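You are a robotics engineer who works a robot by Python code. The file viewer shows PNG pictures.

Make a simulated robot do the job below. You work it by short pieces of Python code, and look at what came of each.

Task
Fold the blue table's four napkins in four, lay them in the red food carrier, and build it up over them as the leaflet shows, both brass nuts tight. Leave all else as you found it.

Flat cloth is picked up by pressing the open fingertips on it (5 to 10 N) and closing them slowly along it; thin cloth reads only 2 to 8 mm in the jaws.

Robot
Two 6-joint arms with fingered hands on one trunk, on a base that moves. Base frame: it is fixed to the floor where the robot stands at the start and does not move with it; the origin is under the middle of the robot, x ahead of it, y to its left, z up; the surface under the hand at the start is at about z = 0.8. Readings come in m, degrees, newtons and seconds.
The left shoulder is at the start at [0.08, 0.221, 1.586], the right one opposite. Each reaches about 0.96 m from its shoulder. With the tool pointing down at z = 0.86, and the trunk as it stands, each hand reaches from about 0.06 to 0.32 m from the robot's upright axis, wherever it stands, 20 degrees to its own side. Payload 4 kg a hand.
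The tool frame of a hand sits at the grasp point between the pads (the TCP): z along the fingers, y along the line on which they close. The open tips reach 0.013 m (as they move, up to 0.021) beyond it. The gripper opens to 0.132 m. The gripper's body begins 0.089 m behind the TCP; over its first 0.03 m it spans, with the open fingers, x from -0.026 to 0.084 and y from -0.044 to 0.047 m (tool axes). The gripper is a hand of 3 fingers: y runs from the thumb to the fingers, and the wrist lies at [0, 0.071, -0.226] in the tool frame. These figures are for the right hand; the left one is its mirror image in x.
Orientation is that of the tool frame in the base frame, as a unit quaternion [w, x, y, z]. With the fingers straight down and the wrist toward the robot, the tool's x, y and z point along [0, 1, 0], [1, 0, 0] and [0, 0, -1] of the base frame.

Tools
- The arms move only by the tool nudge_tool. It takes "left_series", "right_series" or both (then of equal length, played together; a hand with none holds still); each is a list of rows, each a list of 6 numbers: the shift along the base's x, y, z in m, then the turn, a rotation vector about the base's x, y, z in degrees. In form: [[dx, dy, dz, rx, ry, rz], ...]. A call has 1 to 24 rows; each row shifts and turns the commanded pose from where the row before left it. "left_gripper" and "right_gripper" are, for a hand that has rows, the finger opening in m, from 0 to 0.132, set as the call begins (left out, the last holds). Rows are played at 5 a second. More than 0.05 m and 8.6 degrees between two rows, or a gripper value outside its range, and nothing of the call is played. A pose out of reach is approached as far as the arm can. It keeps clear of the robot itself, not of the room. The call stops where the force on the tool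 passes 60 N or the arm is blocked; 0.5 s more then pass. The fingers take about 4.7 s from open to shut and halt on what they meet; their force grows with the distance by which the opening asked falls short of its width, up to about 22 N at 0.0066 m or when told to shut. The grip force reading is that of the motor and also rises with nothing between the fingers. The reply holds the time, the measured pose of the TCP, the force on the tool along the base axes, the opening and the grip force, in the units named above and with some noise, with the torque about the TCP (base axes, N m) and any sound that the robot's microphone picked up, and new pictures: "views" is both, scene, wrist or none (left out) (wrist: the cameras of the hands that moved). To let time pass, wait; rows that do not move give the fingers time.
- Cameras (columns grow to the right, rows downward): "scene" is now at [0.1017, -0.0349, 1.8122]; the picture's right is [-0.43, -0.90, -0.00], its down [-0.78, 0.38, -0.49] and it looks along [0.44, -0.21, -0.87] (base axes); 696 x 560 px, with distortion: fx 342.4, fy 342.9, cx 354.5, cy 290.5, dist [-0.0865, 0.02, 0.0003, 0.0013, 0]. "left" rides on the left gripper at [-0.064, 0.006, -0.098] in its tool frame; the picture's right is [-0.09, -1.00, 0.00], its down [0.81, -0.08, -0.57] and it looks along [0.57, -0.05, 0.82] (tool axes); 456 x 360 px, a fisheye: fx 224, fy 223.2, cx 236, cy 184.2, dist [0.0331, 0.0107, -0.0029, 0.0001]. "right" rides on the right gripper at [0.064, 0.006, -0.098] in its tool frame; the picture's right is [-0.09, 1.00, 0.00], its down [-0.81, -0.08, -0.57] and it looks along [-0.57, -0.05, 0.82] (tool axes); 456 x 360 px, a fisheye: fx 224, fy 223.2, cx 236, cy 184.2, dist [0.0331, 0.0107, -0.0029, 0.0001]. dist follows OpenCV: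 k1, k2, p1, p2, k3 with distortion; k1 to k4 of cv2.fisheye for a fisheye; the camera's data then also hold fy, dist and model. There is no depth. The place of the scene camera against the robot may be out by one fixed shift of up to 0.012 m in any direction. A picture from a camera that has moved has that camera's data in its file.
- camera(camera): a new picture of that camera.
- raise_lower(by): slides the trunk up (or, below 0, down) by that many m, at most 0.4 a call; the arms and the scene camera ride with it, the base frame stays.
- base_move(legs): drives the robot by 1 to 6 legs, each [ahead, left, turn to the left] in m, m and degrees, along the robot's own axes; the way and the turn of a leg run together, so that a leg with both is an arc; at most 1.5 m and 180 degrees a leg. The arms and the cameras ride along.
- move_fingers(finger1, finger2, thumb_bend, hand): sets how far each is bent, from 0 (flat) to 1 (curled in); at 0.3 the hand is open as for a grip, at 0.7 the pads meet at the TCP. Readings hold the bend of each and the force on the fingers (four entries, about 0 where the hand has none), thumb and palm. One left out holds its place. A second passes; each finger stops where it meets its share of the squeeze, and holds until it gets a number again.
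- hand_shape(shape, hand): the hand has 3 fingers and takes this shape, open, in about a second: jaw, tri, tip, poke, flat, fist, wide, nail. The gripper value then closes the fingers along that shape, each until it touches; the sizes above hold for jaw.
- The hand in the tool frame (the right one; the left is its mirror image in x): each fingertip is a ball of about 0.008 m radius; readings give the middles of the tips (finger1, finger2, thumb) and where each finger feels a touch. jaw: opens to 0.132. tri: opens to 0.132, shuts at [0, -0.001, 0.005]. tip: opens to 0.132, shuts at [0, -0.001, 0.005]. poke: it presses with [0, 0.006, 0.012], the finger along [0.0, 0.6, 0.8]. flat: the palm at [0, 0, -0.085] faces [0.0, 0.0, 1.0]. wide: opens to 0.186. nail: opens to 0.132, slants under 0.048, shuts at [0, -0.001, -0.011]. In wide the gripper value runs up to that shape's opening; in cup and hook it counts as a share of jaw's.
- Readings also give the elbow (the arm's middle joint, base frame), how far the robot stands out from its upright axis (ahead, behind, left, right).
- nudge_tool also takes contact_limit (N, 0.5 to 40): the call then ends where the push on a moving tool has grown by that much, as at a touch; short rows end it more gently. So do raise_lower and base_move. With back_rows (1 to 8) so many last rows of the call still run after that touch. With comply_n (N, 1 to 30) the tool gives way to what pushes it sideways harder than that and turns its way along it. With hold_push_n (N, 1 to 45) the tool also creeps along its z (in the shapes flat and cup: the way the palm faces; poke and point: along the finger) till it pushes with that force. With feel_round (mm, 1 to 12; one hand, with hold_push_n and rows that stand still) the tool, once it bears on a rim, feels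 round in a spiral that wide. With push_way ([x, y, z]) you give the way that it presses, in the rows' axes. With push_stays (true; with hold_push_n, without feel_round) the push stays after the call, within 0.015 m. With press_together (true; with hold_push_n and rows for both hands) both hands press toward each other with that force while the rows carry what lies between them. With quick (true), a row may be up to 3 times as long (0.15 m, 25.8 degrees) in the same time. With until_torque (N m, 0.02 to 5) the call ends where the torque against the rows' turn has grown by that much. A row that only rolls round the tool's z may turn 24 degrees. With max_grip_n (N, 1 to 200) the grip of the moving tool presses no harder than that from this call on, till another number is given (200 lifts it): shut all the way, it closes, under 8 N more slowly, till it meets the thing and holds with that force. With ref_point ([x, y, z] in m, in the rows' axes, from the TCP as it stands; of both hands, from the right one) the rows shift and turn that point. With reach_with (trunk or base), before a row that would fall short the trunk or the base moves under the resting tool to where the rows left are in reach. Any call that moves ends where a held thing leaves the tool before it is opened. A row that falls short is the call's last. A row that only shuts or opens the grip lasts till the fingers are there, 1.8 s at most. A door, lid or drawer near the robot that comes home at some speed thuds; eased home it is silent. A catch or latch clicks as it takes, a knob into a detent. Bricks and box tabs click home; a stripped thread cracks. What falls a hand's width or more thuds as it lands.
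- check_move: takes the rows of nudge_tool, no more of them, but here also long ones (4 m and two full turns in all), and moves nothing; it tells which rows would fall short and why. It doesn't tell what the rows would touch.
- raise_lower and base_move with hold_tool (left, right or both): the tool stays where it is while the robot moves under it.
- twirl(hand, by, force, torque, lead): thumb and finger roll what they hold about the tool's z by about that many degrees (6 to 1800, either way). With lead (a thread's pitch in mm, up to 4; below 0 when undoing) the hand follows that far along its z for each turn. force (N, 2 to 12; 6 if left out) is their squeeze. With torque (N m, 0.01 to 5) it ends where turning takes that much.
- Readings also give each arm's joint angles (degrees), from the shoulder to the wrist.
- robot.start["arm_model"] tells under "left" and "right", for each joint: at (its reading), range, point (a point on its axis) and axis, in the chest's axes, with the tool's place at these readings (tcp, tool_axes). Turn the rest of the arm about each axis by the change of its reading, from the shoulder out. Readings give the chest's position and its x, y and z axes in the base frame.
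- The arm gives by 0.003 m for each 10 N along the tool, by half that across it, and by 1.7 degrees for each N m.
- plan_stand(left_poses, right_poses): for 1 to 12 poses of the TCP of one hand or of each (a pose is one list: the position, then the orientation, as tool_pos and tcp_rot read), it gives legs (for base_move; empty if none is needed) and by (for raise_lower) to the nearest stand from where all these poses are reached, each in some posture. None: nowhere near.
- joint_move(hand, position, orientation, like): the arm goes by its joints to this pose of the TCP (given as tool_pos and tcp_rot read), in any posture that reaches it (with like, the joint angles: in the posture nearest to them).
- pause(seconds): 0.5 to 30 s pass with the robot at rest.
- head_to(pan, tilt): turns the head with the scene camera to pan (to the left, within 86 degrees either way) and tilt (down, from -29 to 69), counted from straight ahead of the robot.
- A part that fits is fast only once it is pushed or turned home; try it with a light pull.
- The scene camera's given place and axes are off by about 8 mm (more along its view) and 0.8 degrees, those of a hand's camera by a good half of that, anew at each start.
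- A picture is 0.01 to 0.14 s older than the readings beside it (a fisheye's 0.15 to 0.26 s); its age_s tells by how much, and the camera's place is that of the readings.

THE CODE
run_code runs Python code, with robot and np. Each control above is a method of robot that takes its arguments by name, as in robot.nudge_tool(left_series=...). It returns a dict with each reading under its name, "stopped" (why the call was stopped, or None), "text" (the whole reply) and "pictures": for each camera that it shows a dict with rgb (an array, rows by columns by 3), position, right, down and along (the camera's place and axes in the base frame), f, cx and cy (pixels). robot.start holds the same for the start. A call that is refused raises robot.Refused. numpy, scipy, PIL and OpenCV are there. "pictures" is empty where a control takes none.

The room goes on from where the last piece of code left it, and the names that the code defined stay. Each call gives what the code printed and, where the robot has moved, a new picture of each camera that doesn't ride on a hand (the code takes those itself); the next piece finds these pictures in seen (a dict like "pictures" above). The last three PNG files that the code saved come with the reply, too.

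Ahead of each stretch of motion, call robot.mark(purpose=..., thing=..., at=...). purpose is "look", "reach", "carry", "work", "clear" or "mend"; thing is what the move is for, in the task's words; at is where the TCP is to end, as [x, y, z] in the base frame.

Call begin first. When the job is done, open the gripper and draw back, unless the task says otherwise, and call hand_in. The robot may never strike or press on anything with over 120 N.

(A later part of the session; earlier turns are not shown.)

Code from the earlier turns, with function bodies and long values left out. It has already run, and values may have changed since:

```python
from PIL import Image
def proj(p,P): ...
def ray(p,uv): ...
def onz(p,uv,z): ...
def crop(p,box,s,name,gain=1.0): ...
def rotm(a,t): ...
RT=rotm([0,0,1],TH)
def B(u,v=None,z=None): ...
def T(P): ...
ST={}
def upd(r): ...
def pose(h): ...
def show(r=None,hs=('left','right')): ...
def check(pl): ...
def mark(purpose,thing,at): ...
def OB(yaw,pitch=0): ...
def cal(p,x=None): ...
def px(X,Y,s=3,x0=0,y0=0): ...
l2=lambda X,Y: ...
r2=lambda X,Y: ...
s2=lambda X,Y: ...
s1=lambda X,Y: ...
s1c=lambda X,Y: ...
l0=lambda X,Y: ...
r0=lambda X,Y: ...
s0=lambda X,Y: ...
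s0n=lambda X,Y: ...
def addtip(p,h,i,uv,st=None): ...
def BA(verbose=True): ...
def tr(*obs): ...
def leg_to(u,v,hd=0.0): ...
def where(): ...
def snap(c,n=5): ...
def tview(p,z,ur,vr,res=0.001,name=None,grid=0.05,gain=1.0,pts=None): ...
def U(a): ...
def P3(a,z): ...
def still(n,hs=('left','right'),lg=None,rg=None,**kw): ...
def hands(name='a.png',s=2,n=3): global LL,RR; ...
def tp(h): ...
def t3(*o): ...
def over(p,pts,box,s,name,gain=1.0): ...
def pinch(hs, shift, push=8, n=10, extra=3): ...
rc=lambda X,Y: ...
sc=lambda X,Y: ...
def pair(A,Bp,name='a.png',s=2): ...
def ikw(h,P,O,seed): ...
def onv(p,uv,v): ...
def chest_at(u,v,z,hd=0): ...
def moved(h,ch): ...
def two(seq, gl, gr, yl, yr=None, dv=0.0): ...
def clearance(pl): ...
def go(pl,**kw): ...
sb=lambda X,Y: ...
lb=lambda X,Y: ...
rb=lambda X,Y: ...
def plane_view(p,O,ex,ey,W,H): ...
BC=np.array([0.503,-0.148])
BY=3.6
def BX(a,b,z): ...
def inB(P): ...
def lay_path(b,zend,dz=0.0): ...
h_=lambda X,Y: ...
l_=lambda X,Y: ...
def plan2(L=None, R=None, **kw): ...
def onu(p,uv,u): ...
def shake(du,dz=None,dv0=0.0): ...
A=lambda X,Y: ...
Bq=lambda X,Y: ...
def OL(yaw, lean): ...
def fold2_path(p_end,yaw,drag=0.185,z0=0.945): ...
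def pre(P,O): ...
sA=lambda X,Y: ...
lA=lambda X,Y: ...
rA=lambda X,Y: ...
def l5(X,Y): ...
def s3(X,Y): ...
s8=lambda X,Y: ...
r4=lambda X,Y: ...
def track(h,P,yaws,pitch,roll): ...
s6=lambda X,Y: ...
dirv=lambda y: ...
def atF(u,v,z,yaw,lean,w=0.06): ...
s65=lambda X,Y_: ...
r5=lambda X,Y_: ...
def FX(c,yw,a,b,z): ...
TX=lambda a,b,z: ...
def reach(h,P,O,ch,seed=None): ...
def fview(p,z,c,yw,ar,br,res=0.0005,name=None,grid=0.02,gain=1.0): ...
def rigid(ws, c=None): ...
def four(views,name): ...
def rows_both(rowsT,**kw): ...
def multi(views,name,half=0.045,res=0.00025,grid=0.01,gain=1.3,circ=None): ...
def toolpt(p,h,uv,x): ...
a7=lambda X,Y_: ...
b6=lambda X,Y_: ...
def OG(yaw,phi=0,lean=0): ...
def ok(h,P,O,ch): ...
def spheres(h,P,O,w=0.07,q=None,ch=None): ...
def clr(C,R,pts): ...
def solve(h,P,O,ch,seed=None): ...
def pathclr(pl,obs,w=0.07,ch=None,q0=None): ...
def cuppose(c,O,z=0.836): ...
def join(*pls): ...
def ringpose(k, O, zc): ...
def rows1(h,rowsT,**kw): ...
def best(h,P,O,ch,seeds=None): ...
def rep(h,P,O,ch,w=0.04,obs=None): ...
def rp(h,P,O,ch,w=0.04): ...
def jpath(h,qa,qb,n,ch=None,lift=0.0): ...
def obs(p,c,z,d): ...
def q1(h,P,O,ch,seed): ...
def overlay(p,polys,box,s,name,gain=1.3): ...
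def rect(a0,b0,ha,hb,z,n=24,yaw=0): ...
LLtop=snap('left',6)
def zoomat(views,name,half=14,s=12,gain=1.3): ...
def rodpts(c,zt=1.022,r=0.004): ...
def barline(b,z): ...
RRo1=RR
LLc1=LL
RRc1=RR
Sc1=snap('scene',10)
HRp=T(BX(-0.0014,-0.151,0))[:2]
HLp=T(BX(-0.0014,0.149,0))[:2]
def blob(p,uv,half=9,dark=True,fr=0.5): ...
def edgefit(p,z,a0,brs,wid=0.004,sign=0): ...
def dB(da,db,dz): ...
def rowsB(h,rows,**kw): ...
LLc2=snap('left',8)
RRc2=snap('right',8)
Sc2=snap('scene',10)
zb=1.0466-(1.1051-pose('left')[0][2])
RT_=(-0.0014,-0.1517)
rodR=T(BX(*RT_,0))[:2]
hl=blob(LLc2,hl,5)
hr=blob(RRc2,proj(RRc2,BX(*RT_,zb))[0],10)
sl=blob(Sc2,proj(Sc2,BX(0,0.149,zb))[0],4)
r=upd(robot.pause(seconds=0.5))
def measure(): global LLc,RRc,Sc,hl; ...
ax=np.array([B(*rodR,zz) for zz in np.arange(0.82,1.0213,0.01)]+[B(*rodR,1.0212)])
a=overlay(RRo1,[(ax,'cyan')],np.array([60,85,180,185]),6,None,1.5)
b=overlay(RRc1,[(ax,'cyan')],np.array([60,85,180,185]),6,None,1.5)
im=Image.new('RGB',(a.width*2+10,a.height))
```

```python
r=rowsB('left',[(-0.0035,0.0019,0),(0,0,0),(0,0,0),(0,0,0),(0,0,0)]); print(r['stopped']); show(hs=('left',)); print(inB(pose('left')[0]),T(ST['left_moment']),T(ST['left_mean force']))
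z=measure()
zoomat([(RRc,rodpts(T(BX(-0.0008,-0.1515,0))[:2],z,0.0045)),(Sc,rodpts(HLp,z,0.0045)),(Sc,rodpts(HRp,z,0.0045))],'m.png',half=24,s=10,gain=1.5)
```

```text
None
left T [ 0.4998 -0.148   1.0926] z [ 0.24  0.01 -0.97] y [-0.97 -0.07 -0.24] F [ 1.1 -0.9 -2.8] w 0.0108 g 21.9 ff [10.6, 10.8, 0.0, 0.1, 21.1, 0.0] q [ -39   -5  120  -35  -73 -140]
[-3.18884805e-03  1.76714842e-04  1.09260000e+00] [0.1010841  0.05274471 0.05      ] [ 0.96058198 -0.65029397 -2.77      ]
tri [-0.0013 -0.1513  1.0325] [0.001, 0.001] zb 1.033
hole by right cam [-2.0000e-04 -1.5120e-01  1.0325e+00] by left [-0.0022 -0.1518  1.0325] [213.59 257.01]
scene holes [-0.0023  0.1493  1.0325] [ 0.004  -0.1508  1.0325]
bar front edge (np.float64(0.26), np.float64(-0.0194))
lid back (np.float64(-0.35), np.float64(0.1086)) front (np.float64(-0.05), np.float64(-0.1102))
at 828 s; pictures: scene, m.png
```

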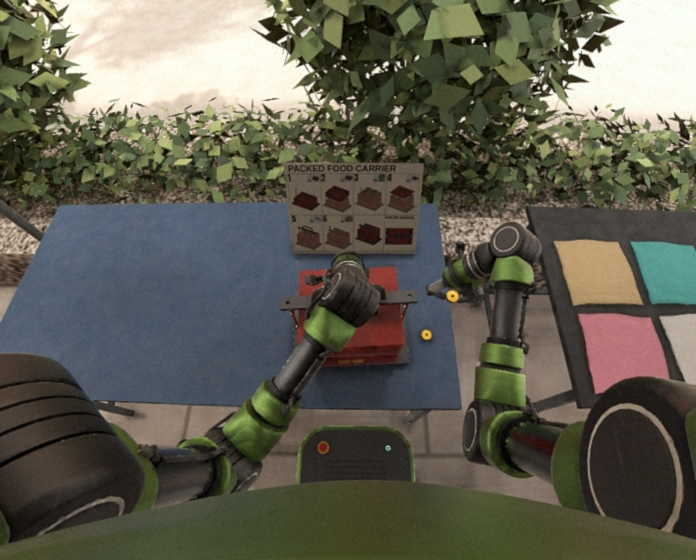

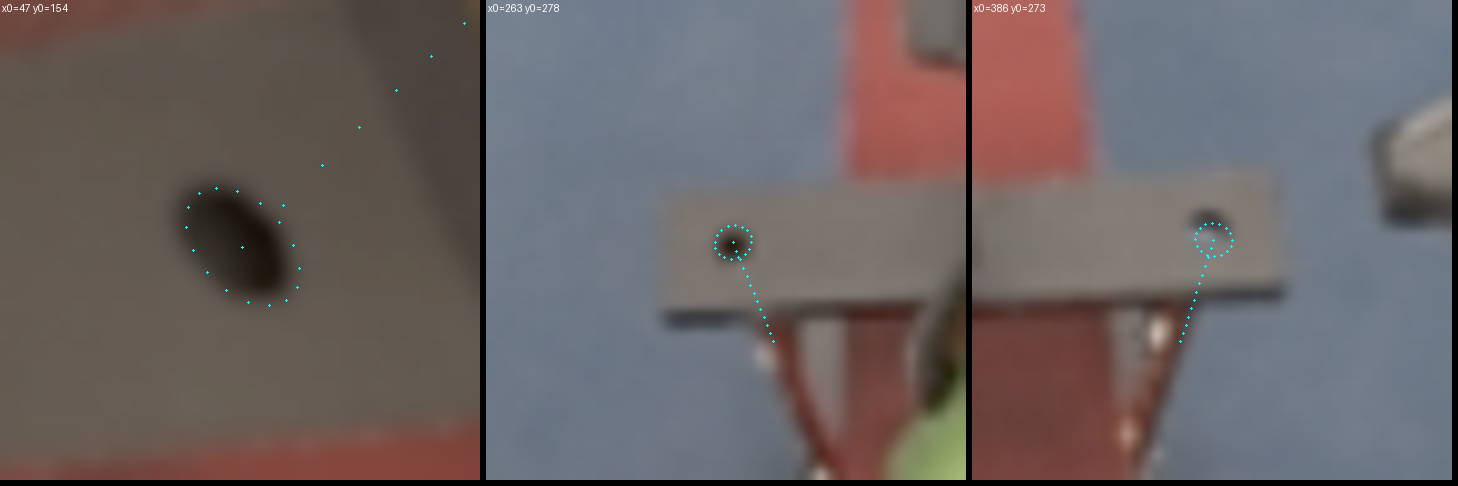

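```python
r=rowsB('left',[(-0.0002,0,-0.002),(0,0,-0.0015),(0,0,-0.0015),(0,0,-0.0015),(0,0,-0.0015),(0,0,-0.002),(0,0,-0.002),(0,0,0),(0,0,0),(0,0,0)],contact_limit=3); print(r['stopped']); show(hs=('left',)); print(inB(pose('left')[0]),T(ST['left_moment']),T(ST['left_mean force']))
LLc=snap('left',5); RRc=snap('right',5); Sc=snap('scene',10); z=1.0325-(1.0926-pose('left')[0][2]); print(z,blob(LLc,hl,5))
zoomat([(RRc,rodpts(T(BX(-0.0008,-0.1515,0))[:2],z,0.0045)),(Sc,rodpts(HLp,z,0.0045)[:1]),(Sc,rodpts(HRp,z,0.0045)[:1]),(LLc,rodpts(HRp,z,0.0045)[:1])],'m.png',half=20,s=10,gain=1.5)
```

```text
None
left T [ 0.4996 -0.1478  1.0804] z [ 0.24  0.01 -0.97] y [-0.97 -0.07 -0.24] F [ 0.9 -0.3 -2.5] w 0.0016 g 22.4 ff [0.1, 0.0, 0.0, 0.0, 0.1, 0.1] q [ -39   -6  118  -35  -71 -139]
[-3.33307569e-03  4.58136926e-04  1.08040000e+00] [0.05987197 0.05399395 0.05      ] [ 1.1753873  -0.36805529 -2.39      ]
1.0203 [212.8778463 255.2101518]
at 830 s; pictures: scene, m.png
```

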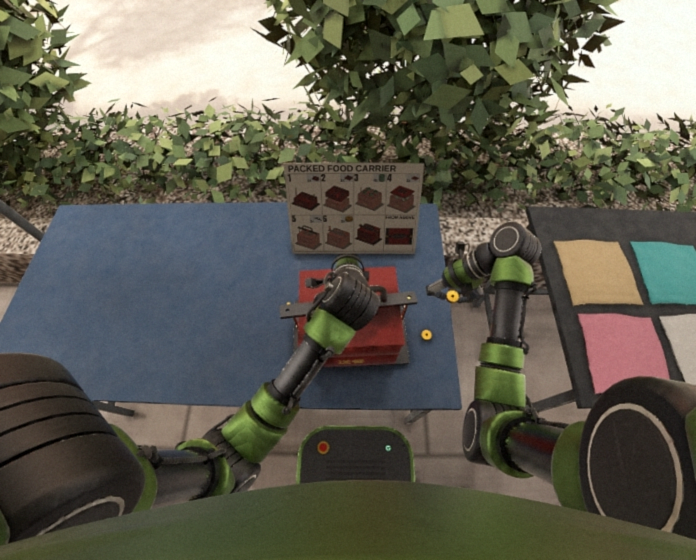

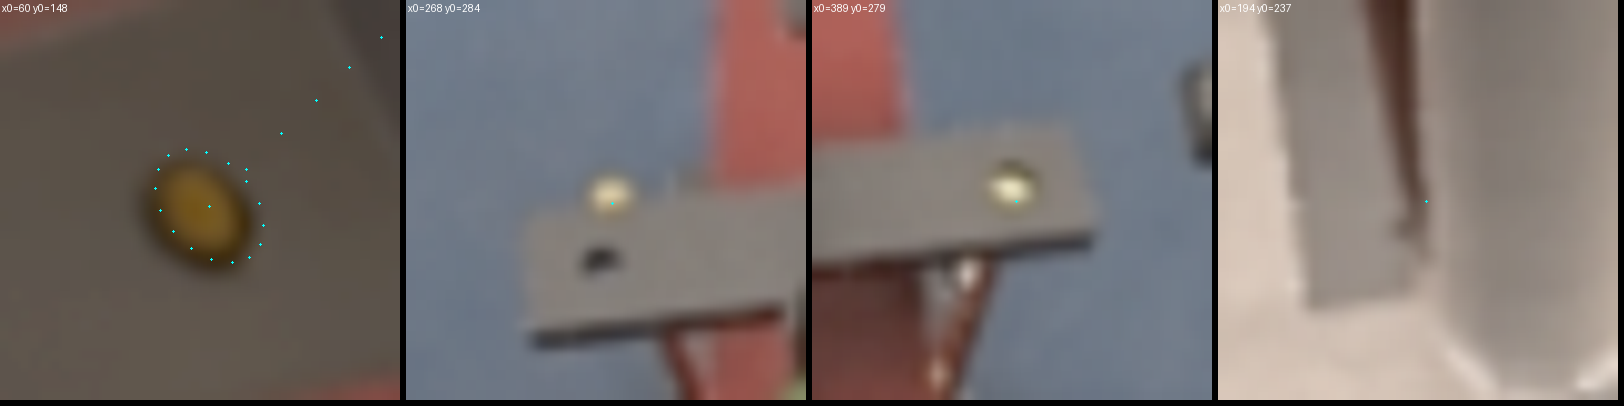

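```python
print(r['text'][:2500])
pair(LLc,RRc,'h.png',2); crop(Sc,(265,255,435,345),9,'m.png',1.5)
```

```text
time_s: 830.2
left_tool_pos: [0.4567, -0.2508, 1.0804]
left_tcp_rot: [0.077, -0.65, 0.751, -0.091]
left_ft_force: [0.8, -0.5, -2.5]
left_mean force: [1.07, -0.61, -2.39]
left_moment: [0.07, 0.04, 0.05]
left_width: 0.0016
left_grip_force: 22.4
left_shape: jaw
left_bend: [0.73, 0.73, 0.77]
left_finger forces: [0.1, 0.0, 0.0, 0.0, 0.1, 0.1]
left_fingertips: [[-0.011, 0.0017, 0.0021], [0.0121, 0.0027, 0.002], [-0.0005, -0.0012, -0.0007]]
left_joint angles: [-38.9, -5.9, 0.0, 118.5, -35.2, -71.2, -138.6]
left_elbow: [0.126, 0.024, 1.187]
right_tool_pos: [0.4113, -0.4982, 1.0303]
right_tcp_rot: [0.001, 0.997, -0.077, 0.001]
right_ft_force: [0.6, 0.5, -1.8]
right_mean force: [0.62, 0.59, -1.58]
right_moment: [-0.04, 0.07, 0.02]
right_width: 0.0227
right_grip_force: 6.1
right_shape: nail
right_bend: [0.69, 0.69, 0.48]
right_finger forces: [2.5, 2.9, 0.0, 0.1, 5.1, 0.0]
right_fingertips: [[0.0122, 0.0187, -0.0109], [-0.0122, 0.0195, -0.011], [-0.0007, -0.0202, -0.0118]]
right_touch: [[0.0081, 0.0142, -0.0109], [-0.0083, 0.0133, -0.0109], [0.001, -0.0127, -0.0118]]
right_joint angles: [11.5, 3.2, 0.0, 103.9, 42.2, -112.3, 90.1]
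right_elbow: [0.089, -0.432, 1.192]
left joints allow a turn about the tool's z of: [20.0, -70.0]
trunk travel left (down, up): [-0.817, 0.023]
robot x, y, heading: [0.0018, -0.1773, -12.0]
stands out: [0.56, 0.29, 0.32, 0.36]
chest position: [0.004, -0.1769, 1.5641]
chest axes: [[0.9781, -0.2082, -0.0009], [0.2082, 0.9781, 0.0002], [0.0008, -0.0004, 1.0]]
head pan, tilt: [0.0, 62.1]
at 830 s; pictures: h.png, m.png
```

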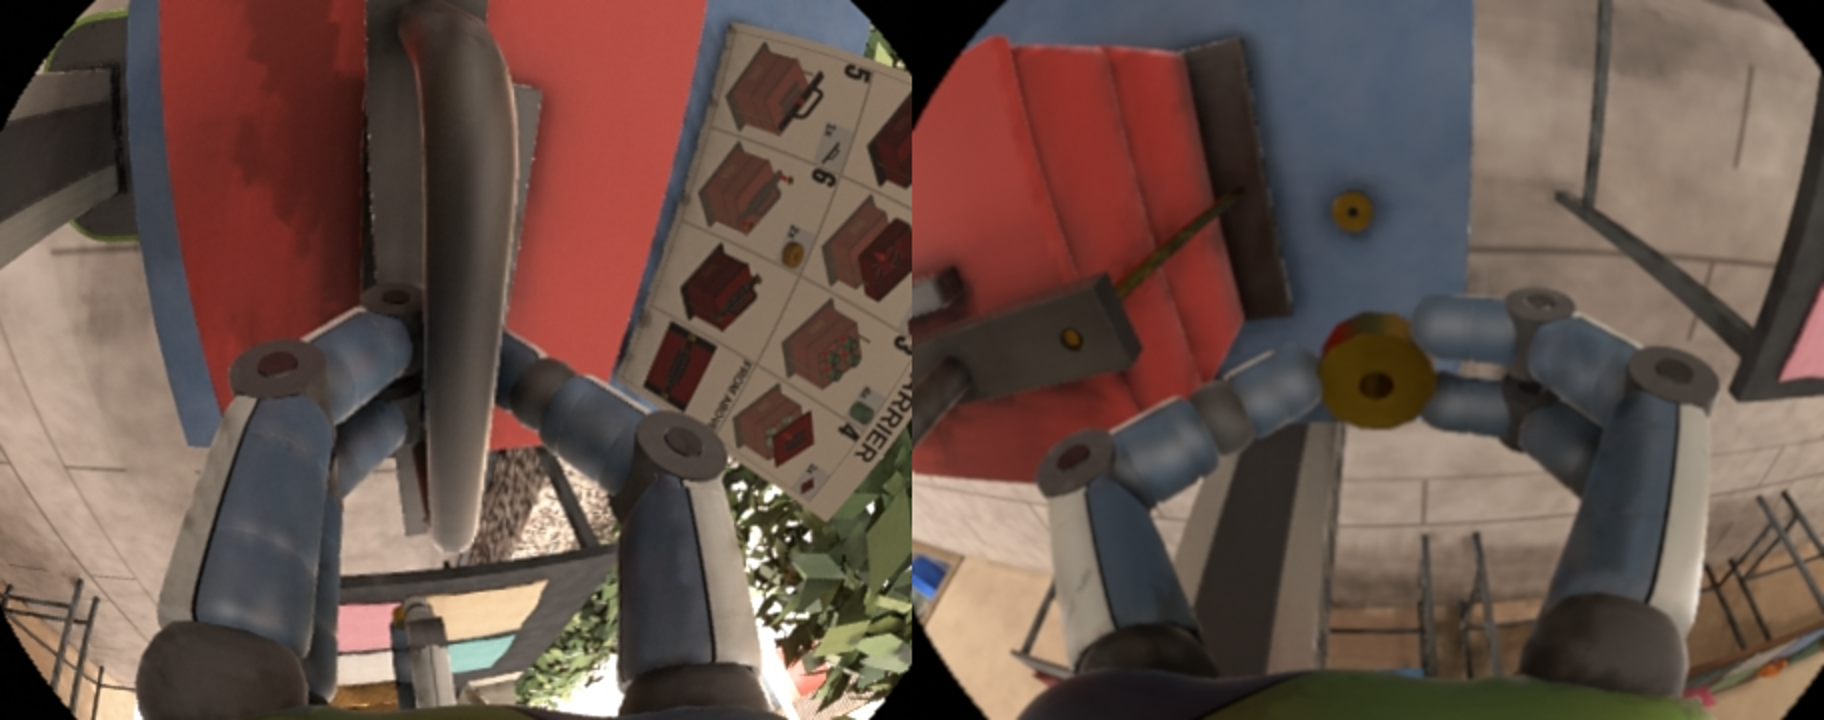

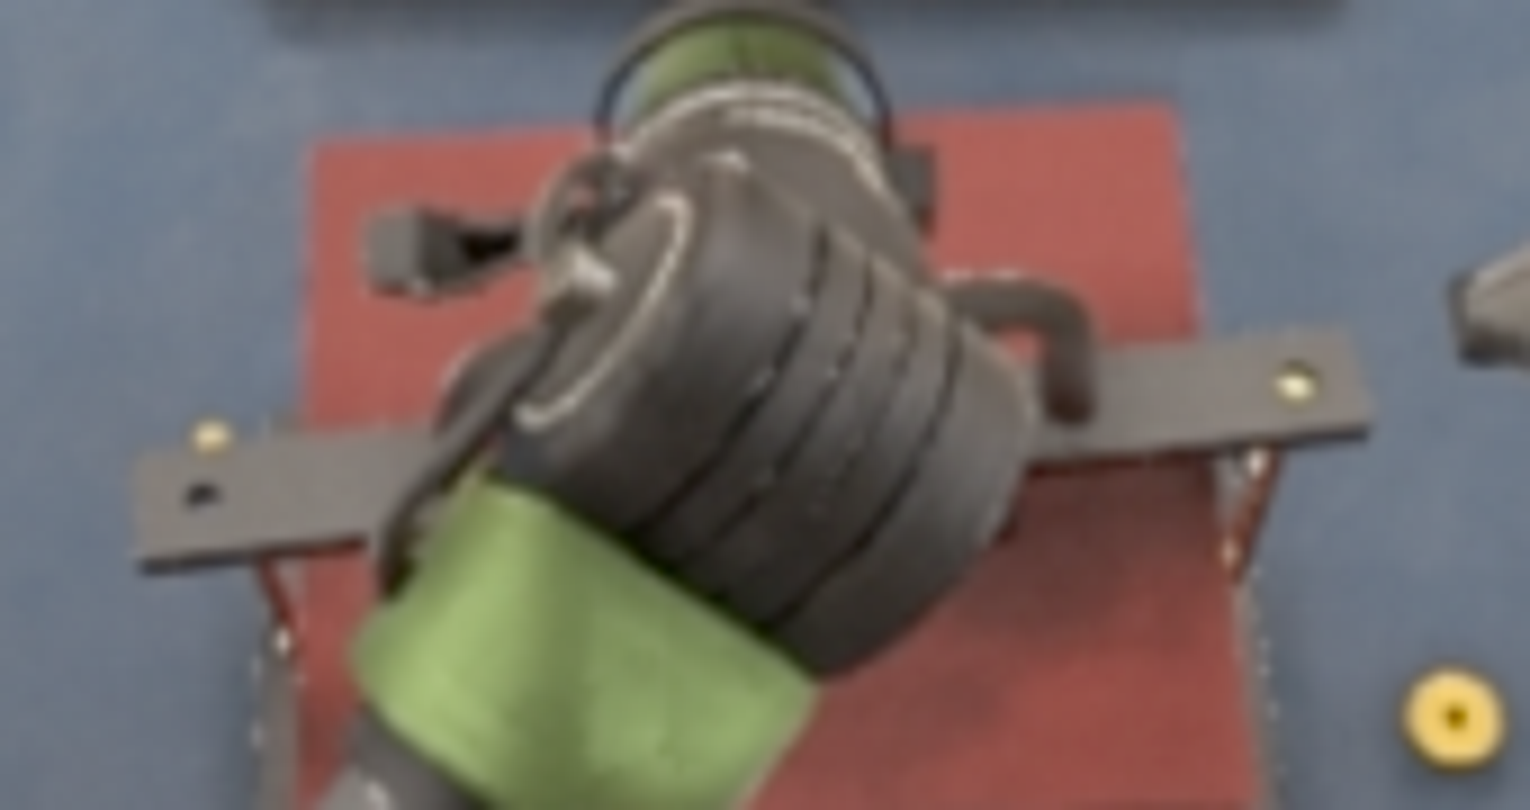

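```python
from scipy.optimize import least_squares
def barmodel(x):
    # x: right hole top (a,b,z), yaw, pitch (left end up), roll (handle toward robot) in degrees -> function local(a,b,z)->base
    Rb=RT@rotm([0,0,1],np.radians(BY+x[3]))@rotm([1,0,0],np.radians(x[4]))@rotm([0,1,0],np.radians(-x[5])); o=BX(*x[:3])
    return lambda L: o+(np.asarray(L,float)+[0,0.15,0])@Rb.T
def barlines(x):
    f=barmodel(x); L=[]
    for z in(0,):
        for a in(-0.016,0.016): L+=[(a,b,z) for b in np.linspace(-0.166,0.166,50)]
        for b in(-0.166,0.166): L+=[(a,b,z) for a in np.linspace(-0.016,0.016,7)]
    for b in(-0.15,0.15): L+=[(0.0045*np.cos(t),b+0.0045*np.sin(t),0) for t in np.linspace(0,6.28,10)]
    H=[(a,b,0.056) for a in(-0.008,0.008) for b in np.linspace(-0.06,0.06,20)]+[(0,b,z) for b in(-0.083,0.083) for z in np.linspace(0,0.035,6)]
    return [(f(L),'cyan'),(f(H),'yellow')]
def showbar(x,L_,R_,S_,name='m.png'):
    a=overlay(L_,barlines(x),np.array([160,0,300,300]),3.2,None,1.5); b=overlay(R_,barlines(x),np.array([0,120,130,230]),5,None,1.5); c=overlay(S_,barlines(x),np.array([270,275,430,330]),8,None,1.5)
    im=Image.new('RGB',(a.width+c.width+10,1000)); im.paste(a,(0,0)); im.paste(b,(a.width+10,0)); im.paste(c,(a.width+10,555)); im.save(name)
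showbar([-0.0014,-0.1515,1.023,3.5,3,0],LLc,RRc,Sc)
```

```text
at 830 s; pictures: m.png
```

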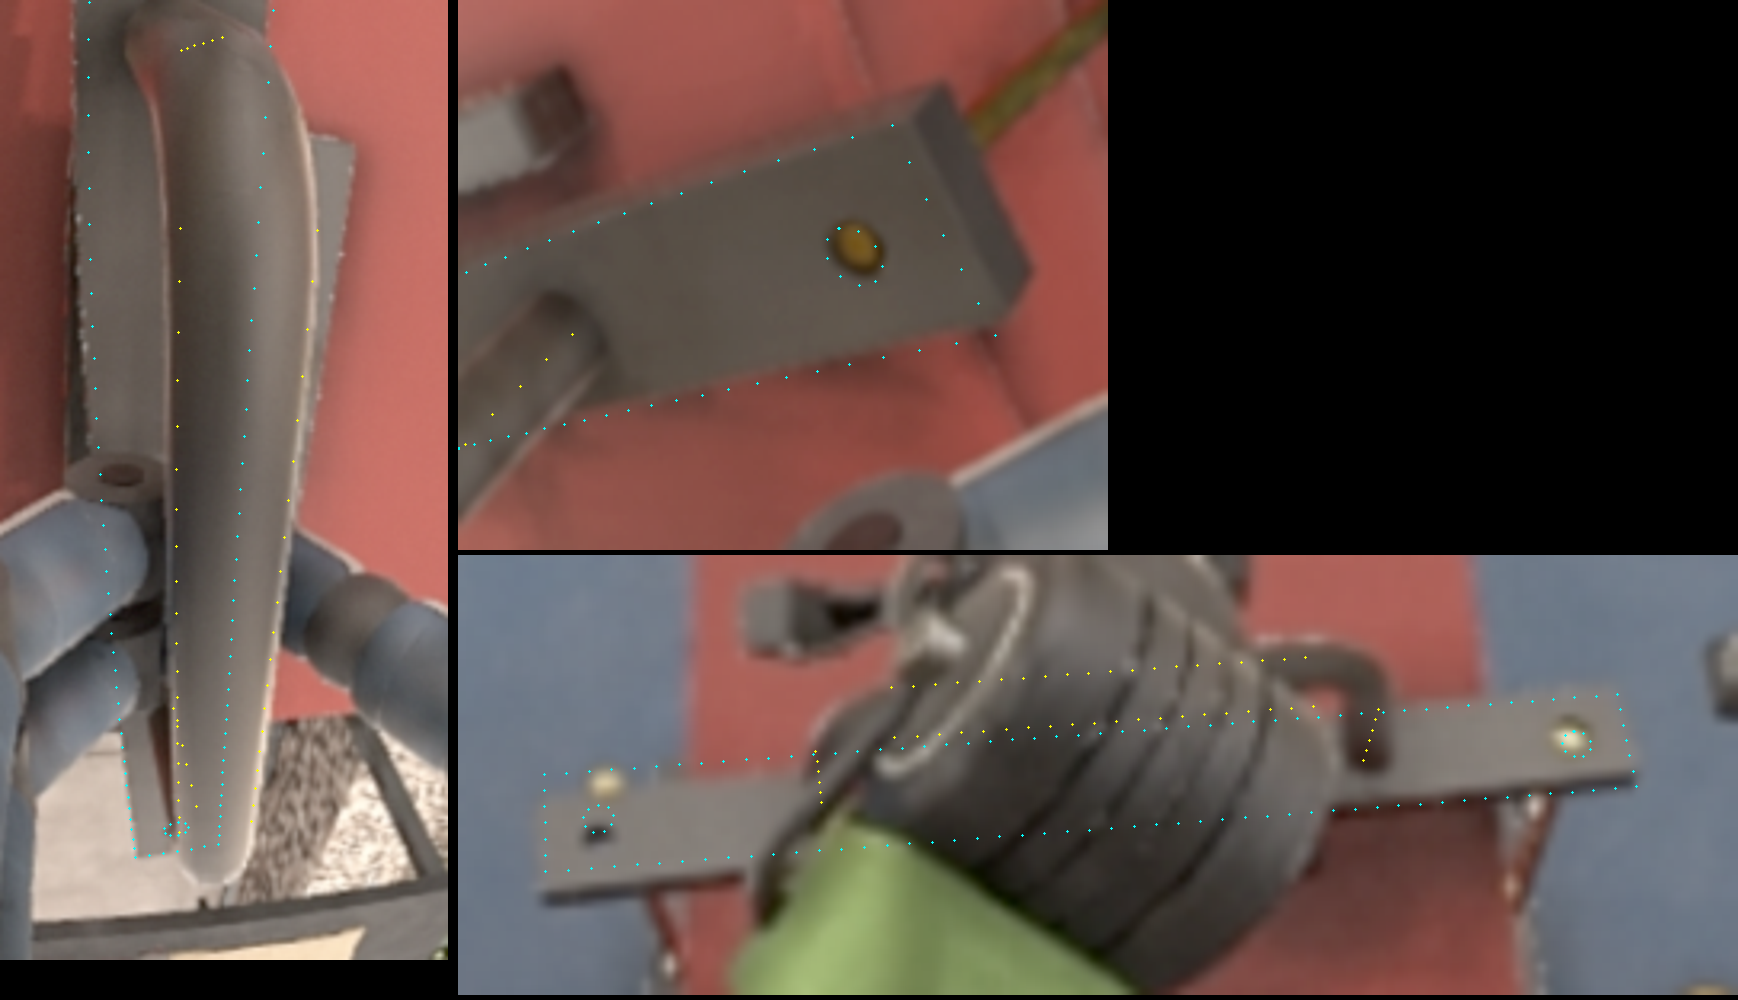

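```python
def linedist(p,uv,A,Bq):
    d=ray(p,uv)[0]; n=np.cross(d,Bq-A); return (A-p['position'])@n/np.linalg.norm(n)
def ptres(p,uv,P):
    d=ray(p,uv)[0]; d=d/np.linalg.norm(d); v=P-p['position']; return v-(v@d)*d
pl_=lambda X,Y: px(X,Y,3.2,160,0); pr_=lambda X,Y: px(X-458,Y,5,0,120); ps_=lambda X,Y: px(X-458,Y-555,8,270,275)
sb=onz(Sc,ps_(605,783),1.021)[0]-BX(-0.0013,0.149,1.021)
def res(x):
    f=barmodel(x); o=[]; hz=x[6]
    for uv in [(73,30),(76,200),(85,350),(88,440),(121,735),(133,850)]: o.append(linedist(LLc,pl_(*uv),*f([(-0.016,-0.1,0),(-0.016,0.1,0)])))
    o.append(linedist(LLc,pl_(266,20),*f([(0.016,-0.1,0),(0.016,0.1,0)])))
    for uv in [(166,230),(169,380),(168,560),(170,720),(318,230),(308,350),(292,520),(272,690),(258,790)]: o.append(abs(linedist(LLc,pl_(*uv),*f([(0,-0.1,hz),(0,0.1,hz)])))-0.008)
    o+=list(ptres(RRc,pr_(858,246),f([(0,-0.15,0)])[0]))
    o.append(linedist(RRc,pr_(600,408),*f([(-0.016,-0.1,0),(-0.016,0.1,0)]))); o.append(linedist(RRc,pr_(1000,318),*f([(-0.016,-0.1,0),(-0.016,0.1,0)])))
    o+=list(ptres(Sc,ps_(598,829),f([(0,0.15,0)])[0]+sb))
    o+=[x[0]+0.0014,x[1]+0.1515,(hz-0.056)*2]
    return np.array(o)*1000
s=least_squares(res,[-0.0014,-0.1515,1.023,4,3,0,0.056],x_scale=[.001,.001,.001,.3,.3,1,.001]); print(s.x.round(4),s.fun.round(1))
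f=barmodel(s.x); P,O=pose('left')
for b in(-0.012,0.012): print('handle axis in tool',((f([(0,b,s.x[6])])[0]-P)@O).round(4))
print('left hole',inB(f([(0,0.15,0)]))[0].round(4))
L2=snap('left',5); R2=snap('right',5); S2_=snap('scene',8); print(np.abs(L2['rgb'].astype(int)-LLc['rgb']).mean())
showbar(s.x,L2,R2,S2_)
```

```text
[-1.0000e-03 -1.5120e-01  1.0204e+00  4.2226e+00  3.4570e+00 -1.3568e+00
  5.6200e-02] [ 0.1  0.2 -0.1  0.6 -0.2  1.  -1.7  0.6  0.3  0.7  1.3  0.7  0.8  1.
  0.7  0.2 -0.1 -0.3 -0.3 -1.2 -0.5  1.4 -0.1  0.7  0.4  0.3  0.4]
handle axis in tool [ 0.0176  0.0052 -0.0057]
handle axis in tool [-0.0063  0.0063 -0.0076]
left hole [-0.0231  0.1474  1.0385]
1.921722709551657
at 830 s; pictures: m.png
```

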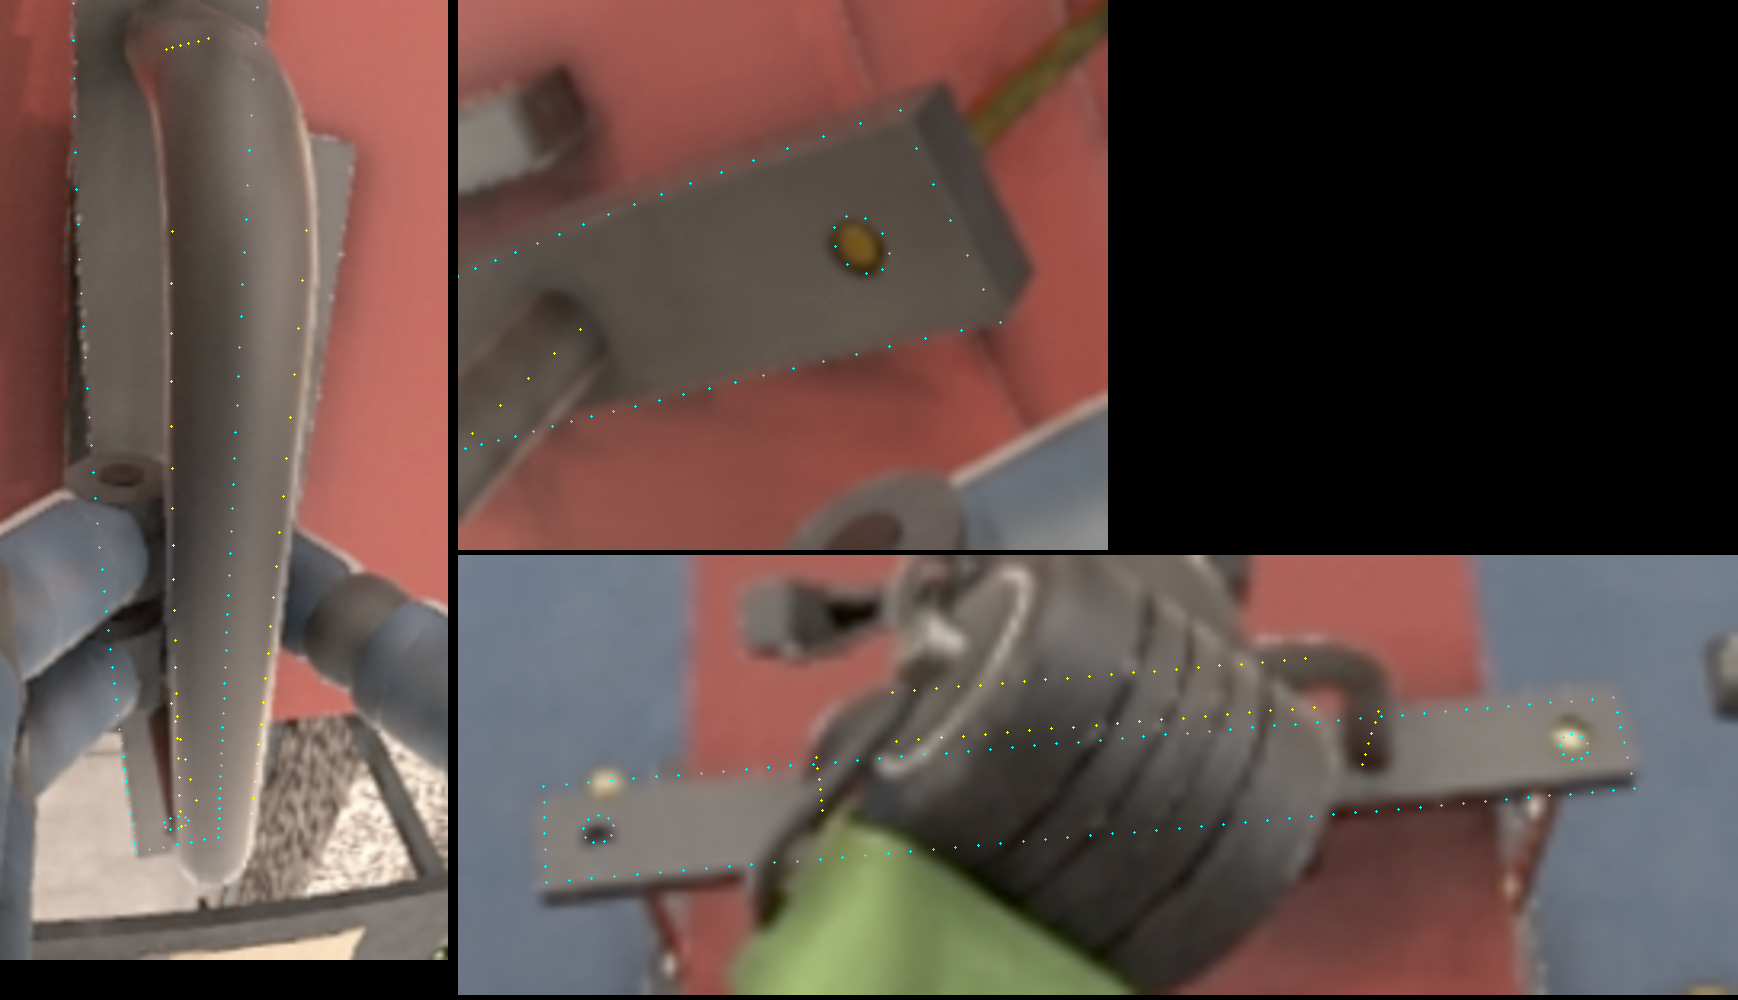

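```python
r=upd(robot.pause(seconds=1.0)); show(); print(r.get('left_touch'),r['left_fingertips'],T(ST['left_moment']),T(ST['left_mean force'])); print([l for l in r['text'].split('\n') if 'sound' in l.lower() or 'heard' in l.lower()])
L2=snap('left',6); R2=snap('right',6); S2_=snap('scene',10)
showbar(s.x,L2,R2,S2_); pair(L2,R2,'h.png',2)
```

```text
left T [ 0.4997 -0.148   1.0807] z [ 0.24  0.01 -0.97] y [-0.97 -0.07 -0.24] F [ 1.3 -0.1 -2.2] w 0.0011 g 22.2 ff [0.0, 0.1, 0.0, 0.1, 0.1, 0.1] q [ -39   -6  118  -35  -71 -139]
right T [ 0.5081 -0.3991  1.0303] z [ 0. -0. -1.] y [ 0.06 -1.    0.  ] F [ 0.4  0.8 -1.6] w 0.0227 g 6.3 ff [2.4, 2.9, 0.1, 0.0, 5.1, 0.0] q [  12    3  104   42 -112   90]
None [[-0.011, 0.0017, 0.0021], [0.0115, 0.0026, 0.003], [-0.0005, -0.0012, -0.0007]] [0.0373197  0.11048638 0.03      ] [ 1.17362517 -0.26609012 -2.31      ]
[]
at 831 s; pictures: scene, m.png, h.png
```

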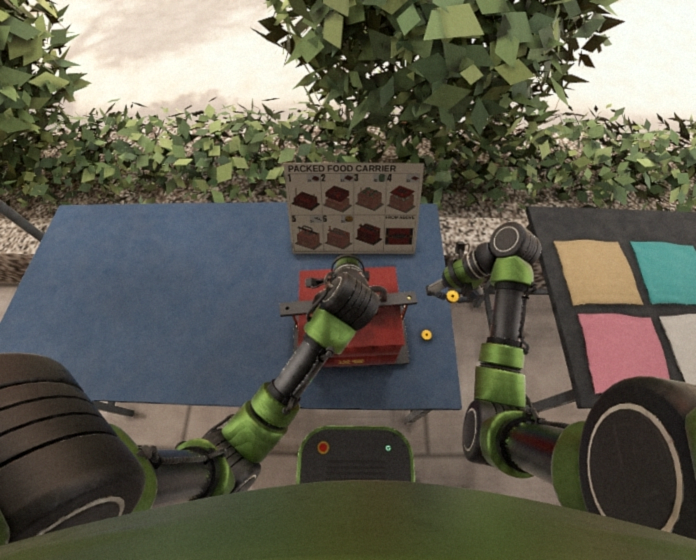

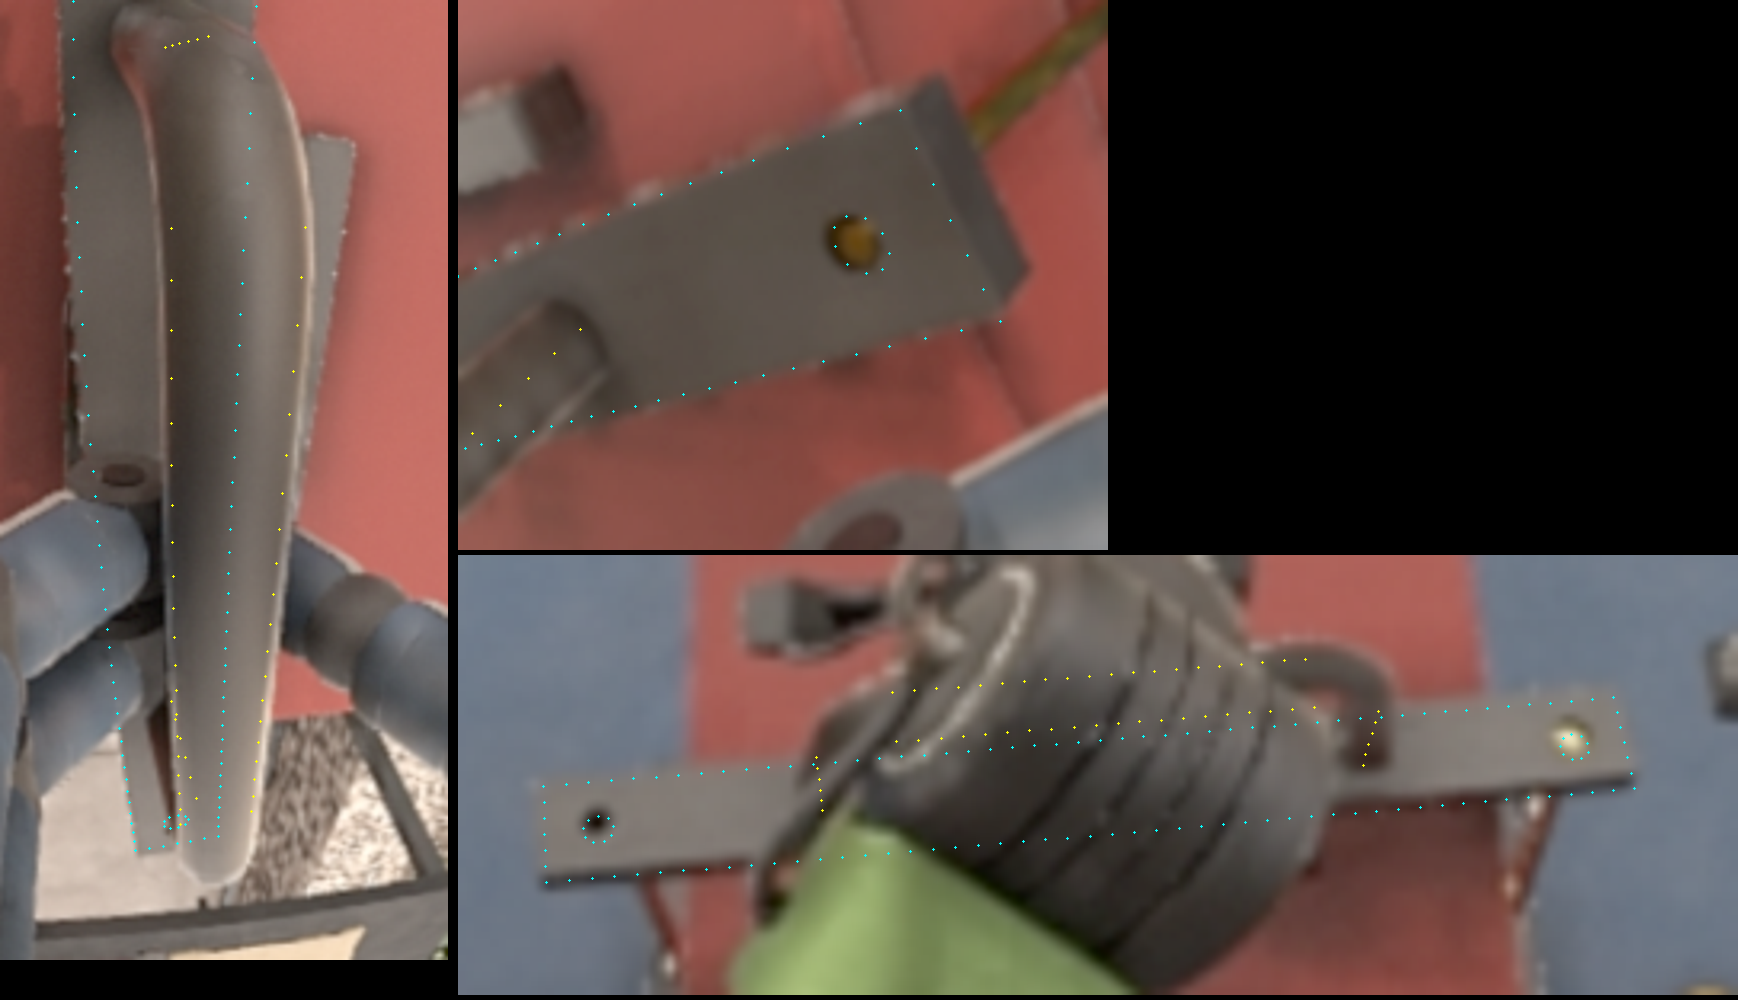

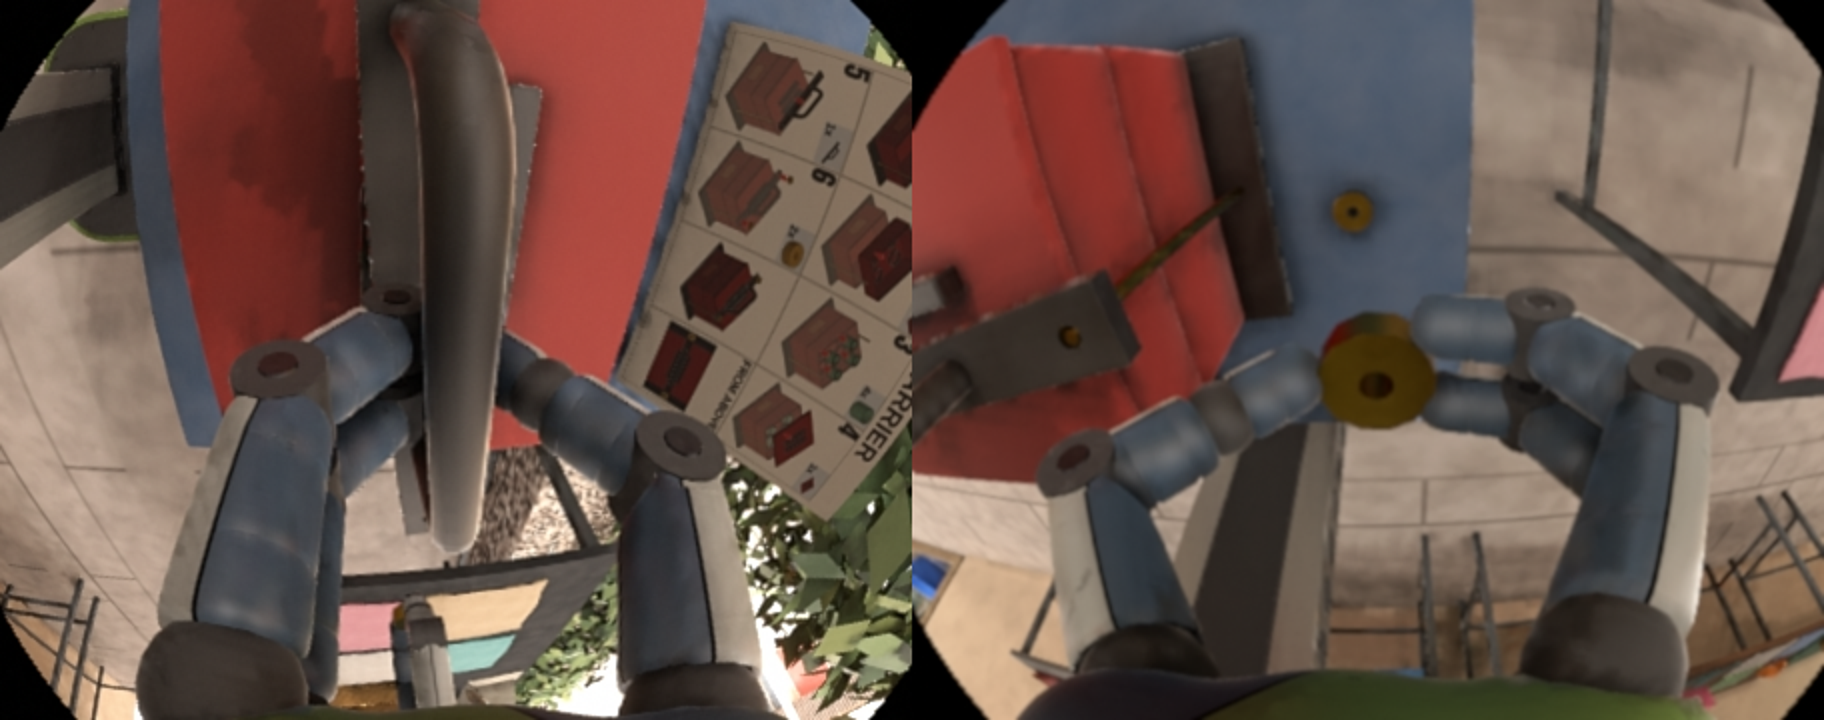

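```python
mark('mend','the handle bar, left hole onto its rod',pose('left')[0]+dB(0.011,0,-0.025))
r=rowsB('left',[(0.002,0,-0.0005),(0.003,0,-0.001),(0.003,0,-0.001),(0.002,0,-0.0005),(0,0,0),(0,0,0),(0,0,0),(0,0,0)]); print(r['stopped']); show(hs=('left',)); print(inB(pose('left')[0]),T(ST['left_moment']),T(ST['left_mean force']))
L2=snap('left',6); R2=snap('right',6); S2_=snap('scene',10)
showbar([-0.001,-0.1512,1.0204,0.3,3.5,0],L2,R2,S2_)
```

```text
None
left T [ 0.5099 -0.1474  1.0779] z [ 0.24  0.01 -0.97] y [-0.97 -0.07 -0.24] F [ 0.3 -0.3 -2.8] w 0.0011 g 21.9 ff [0.0, 0.1, 0.0, 0.1, 0.0, 0.0] q [ -38   -5  117  -34  -70 -139]
[6.92298205e-03 2.06582214e-04 1.07790000e+00] [ 0.08969623 -0.08279243  0.03      ] [ 0.44194552 -0.14927878 -2.33      ]
at 833 s; pictures: scene, m.png
```

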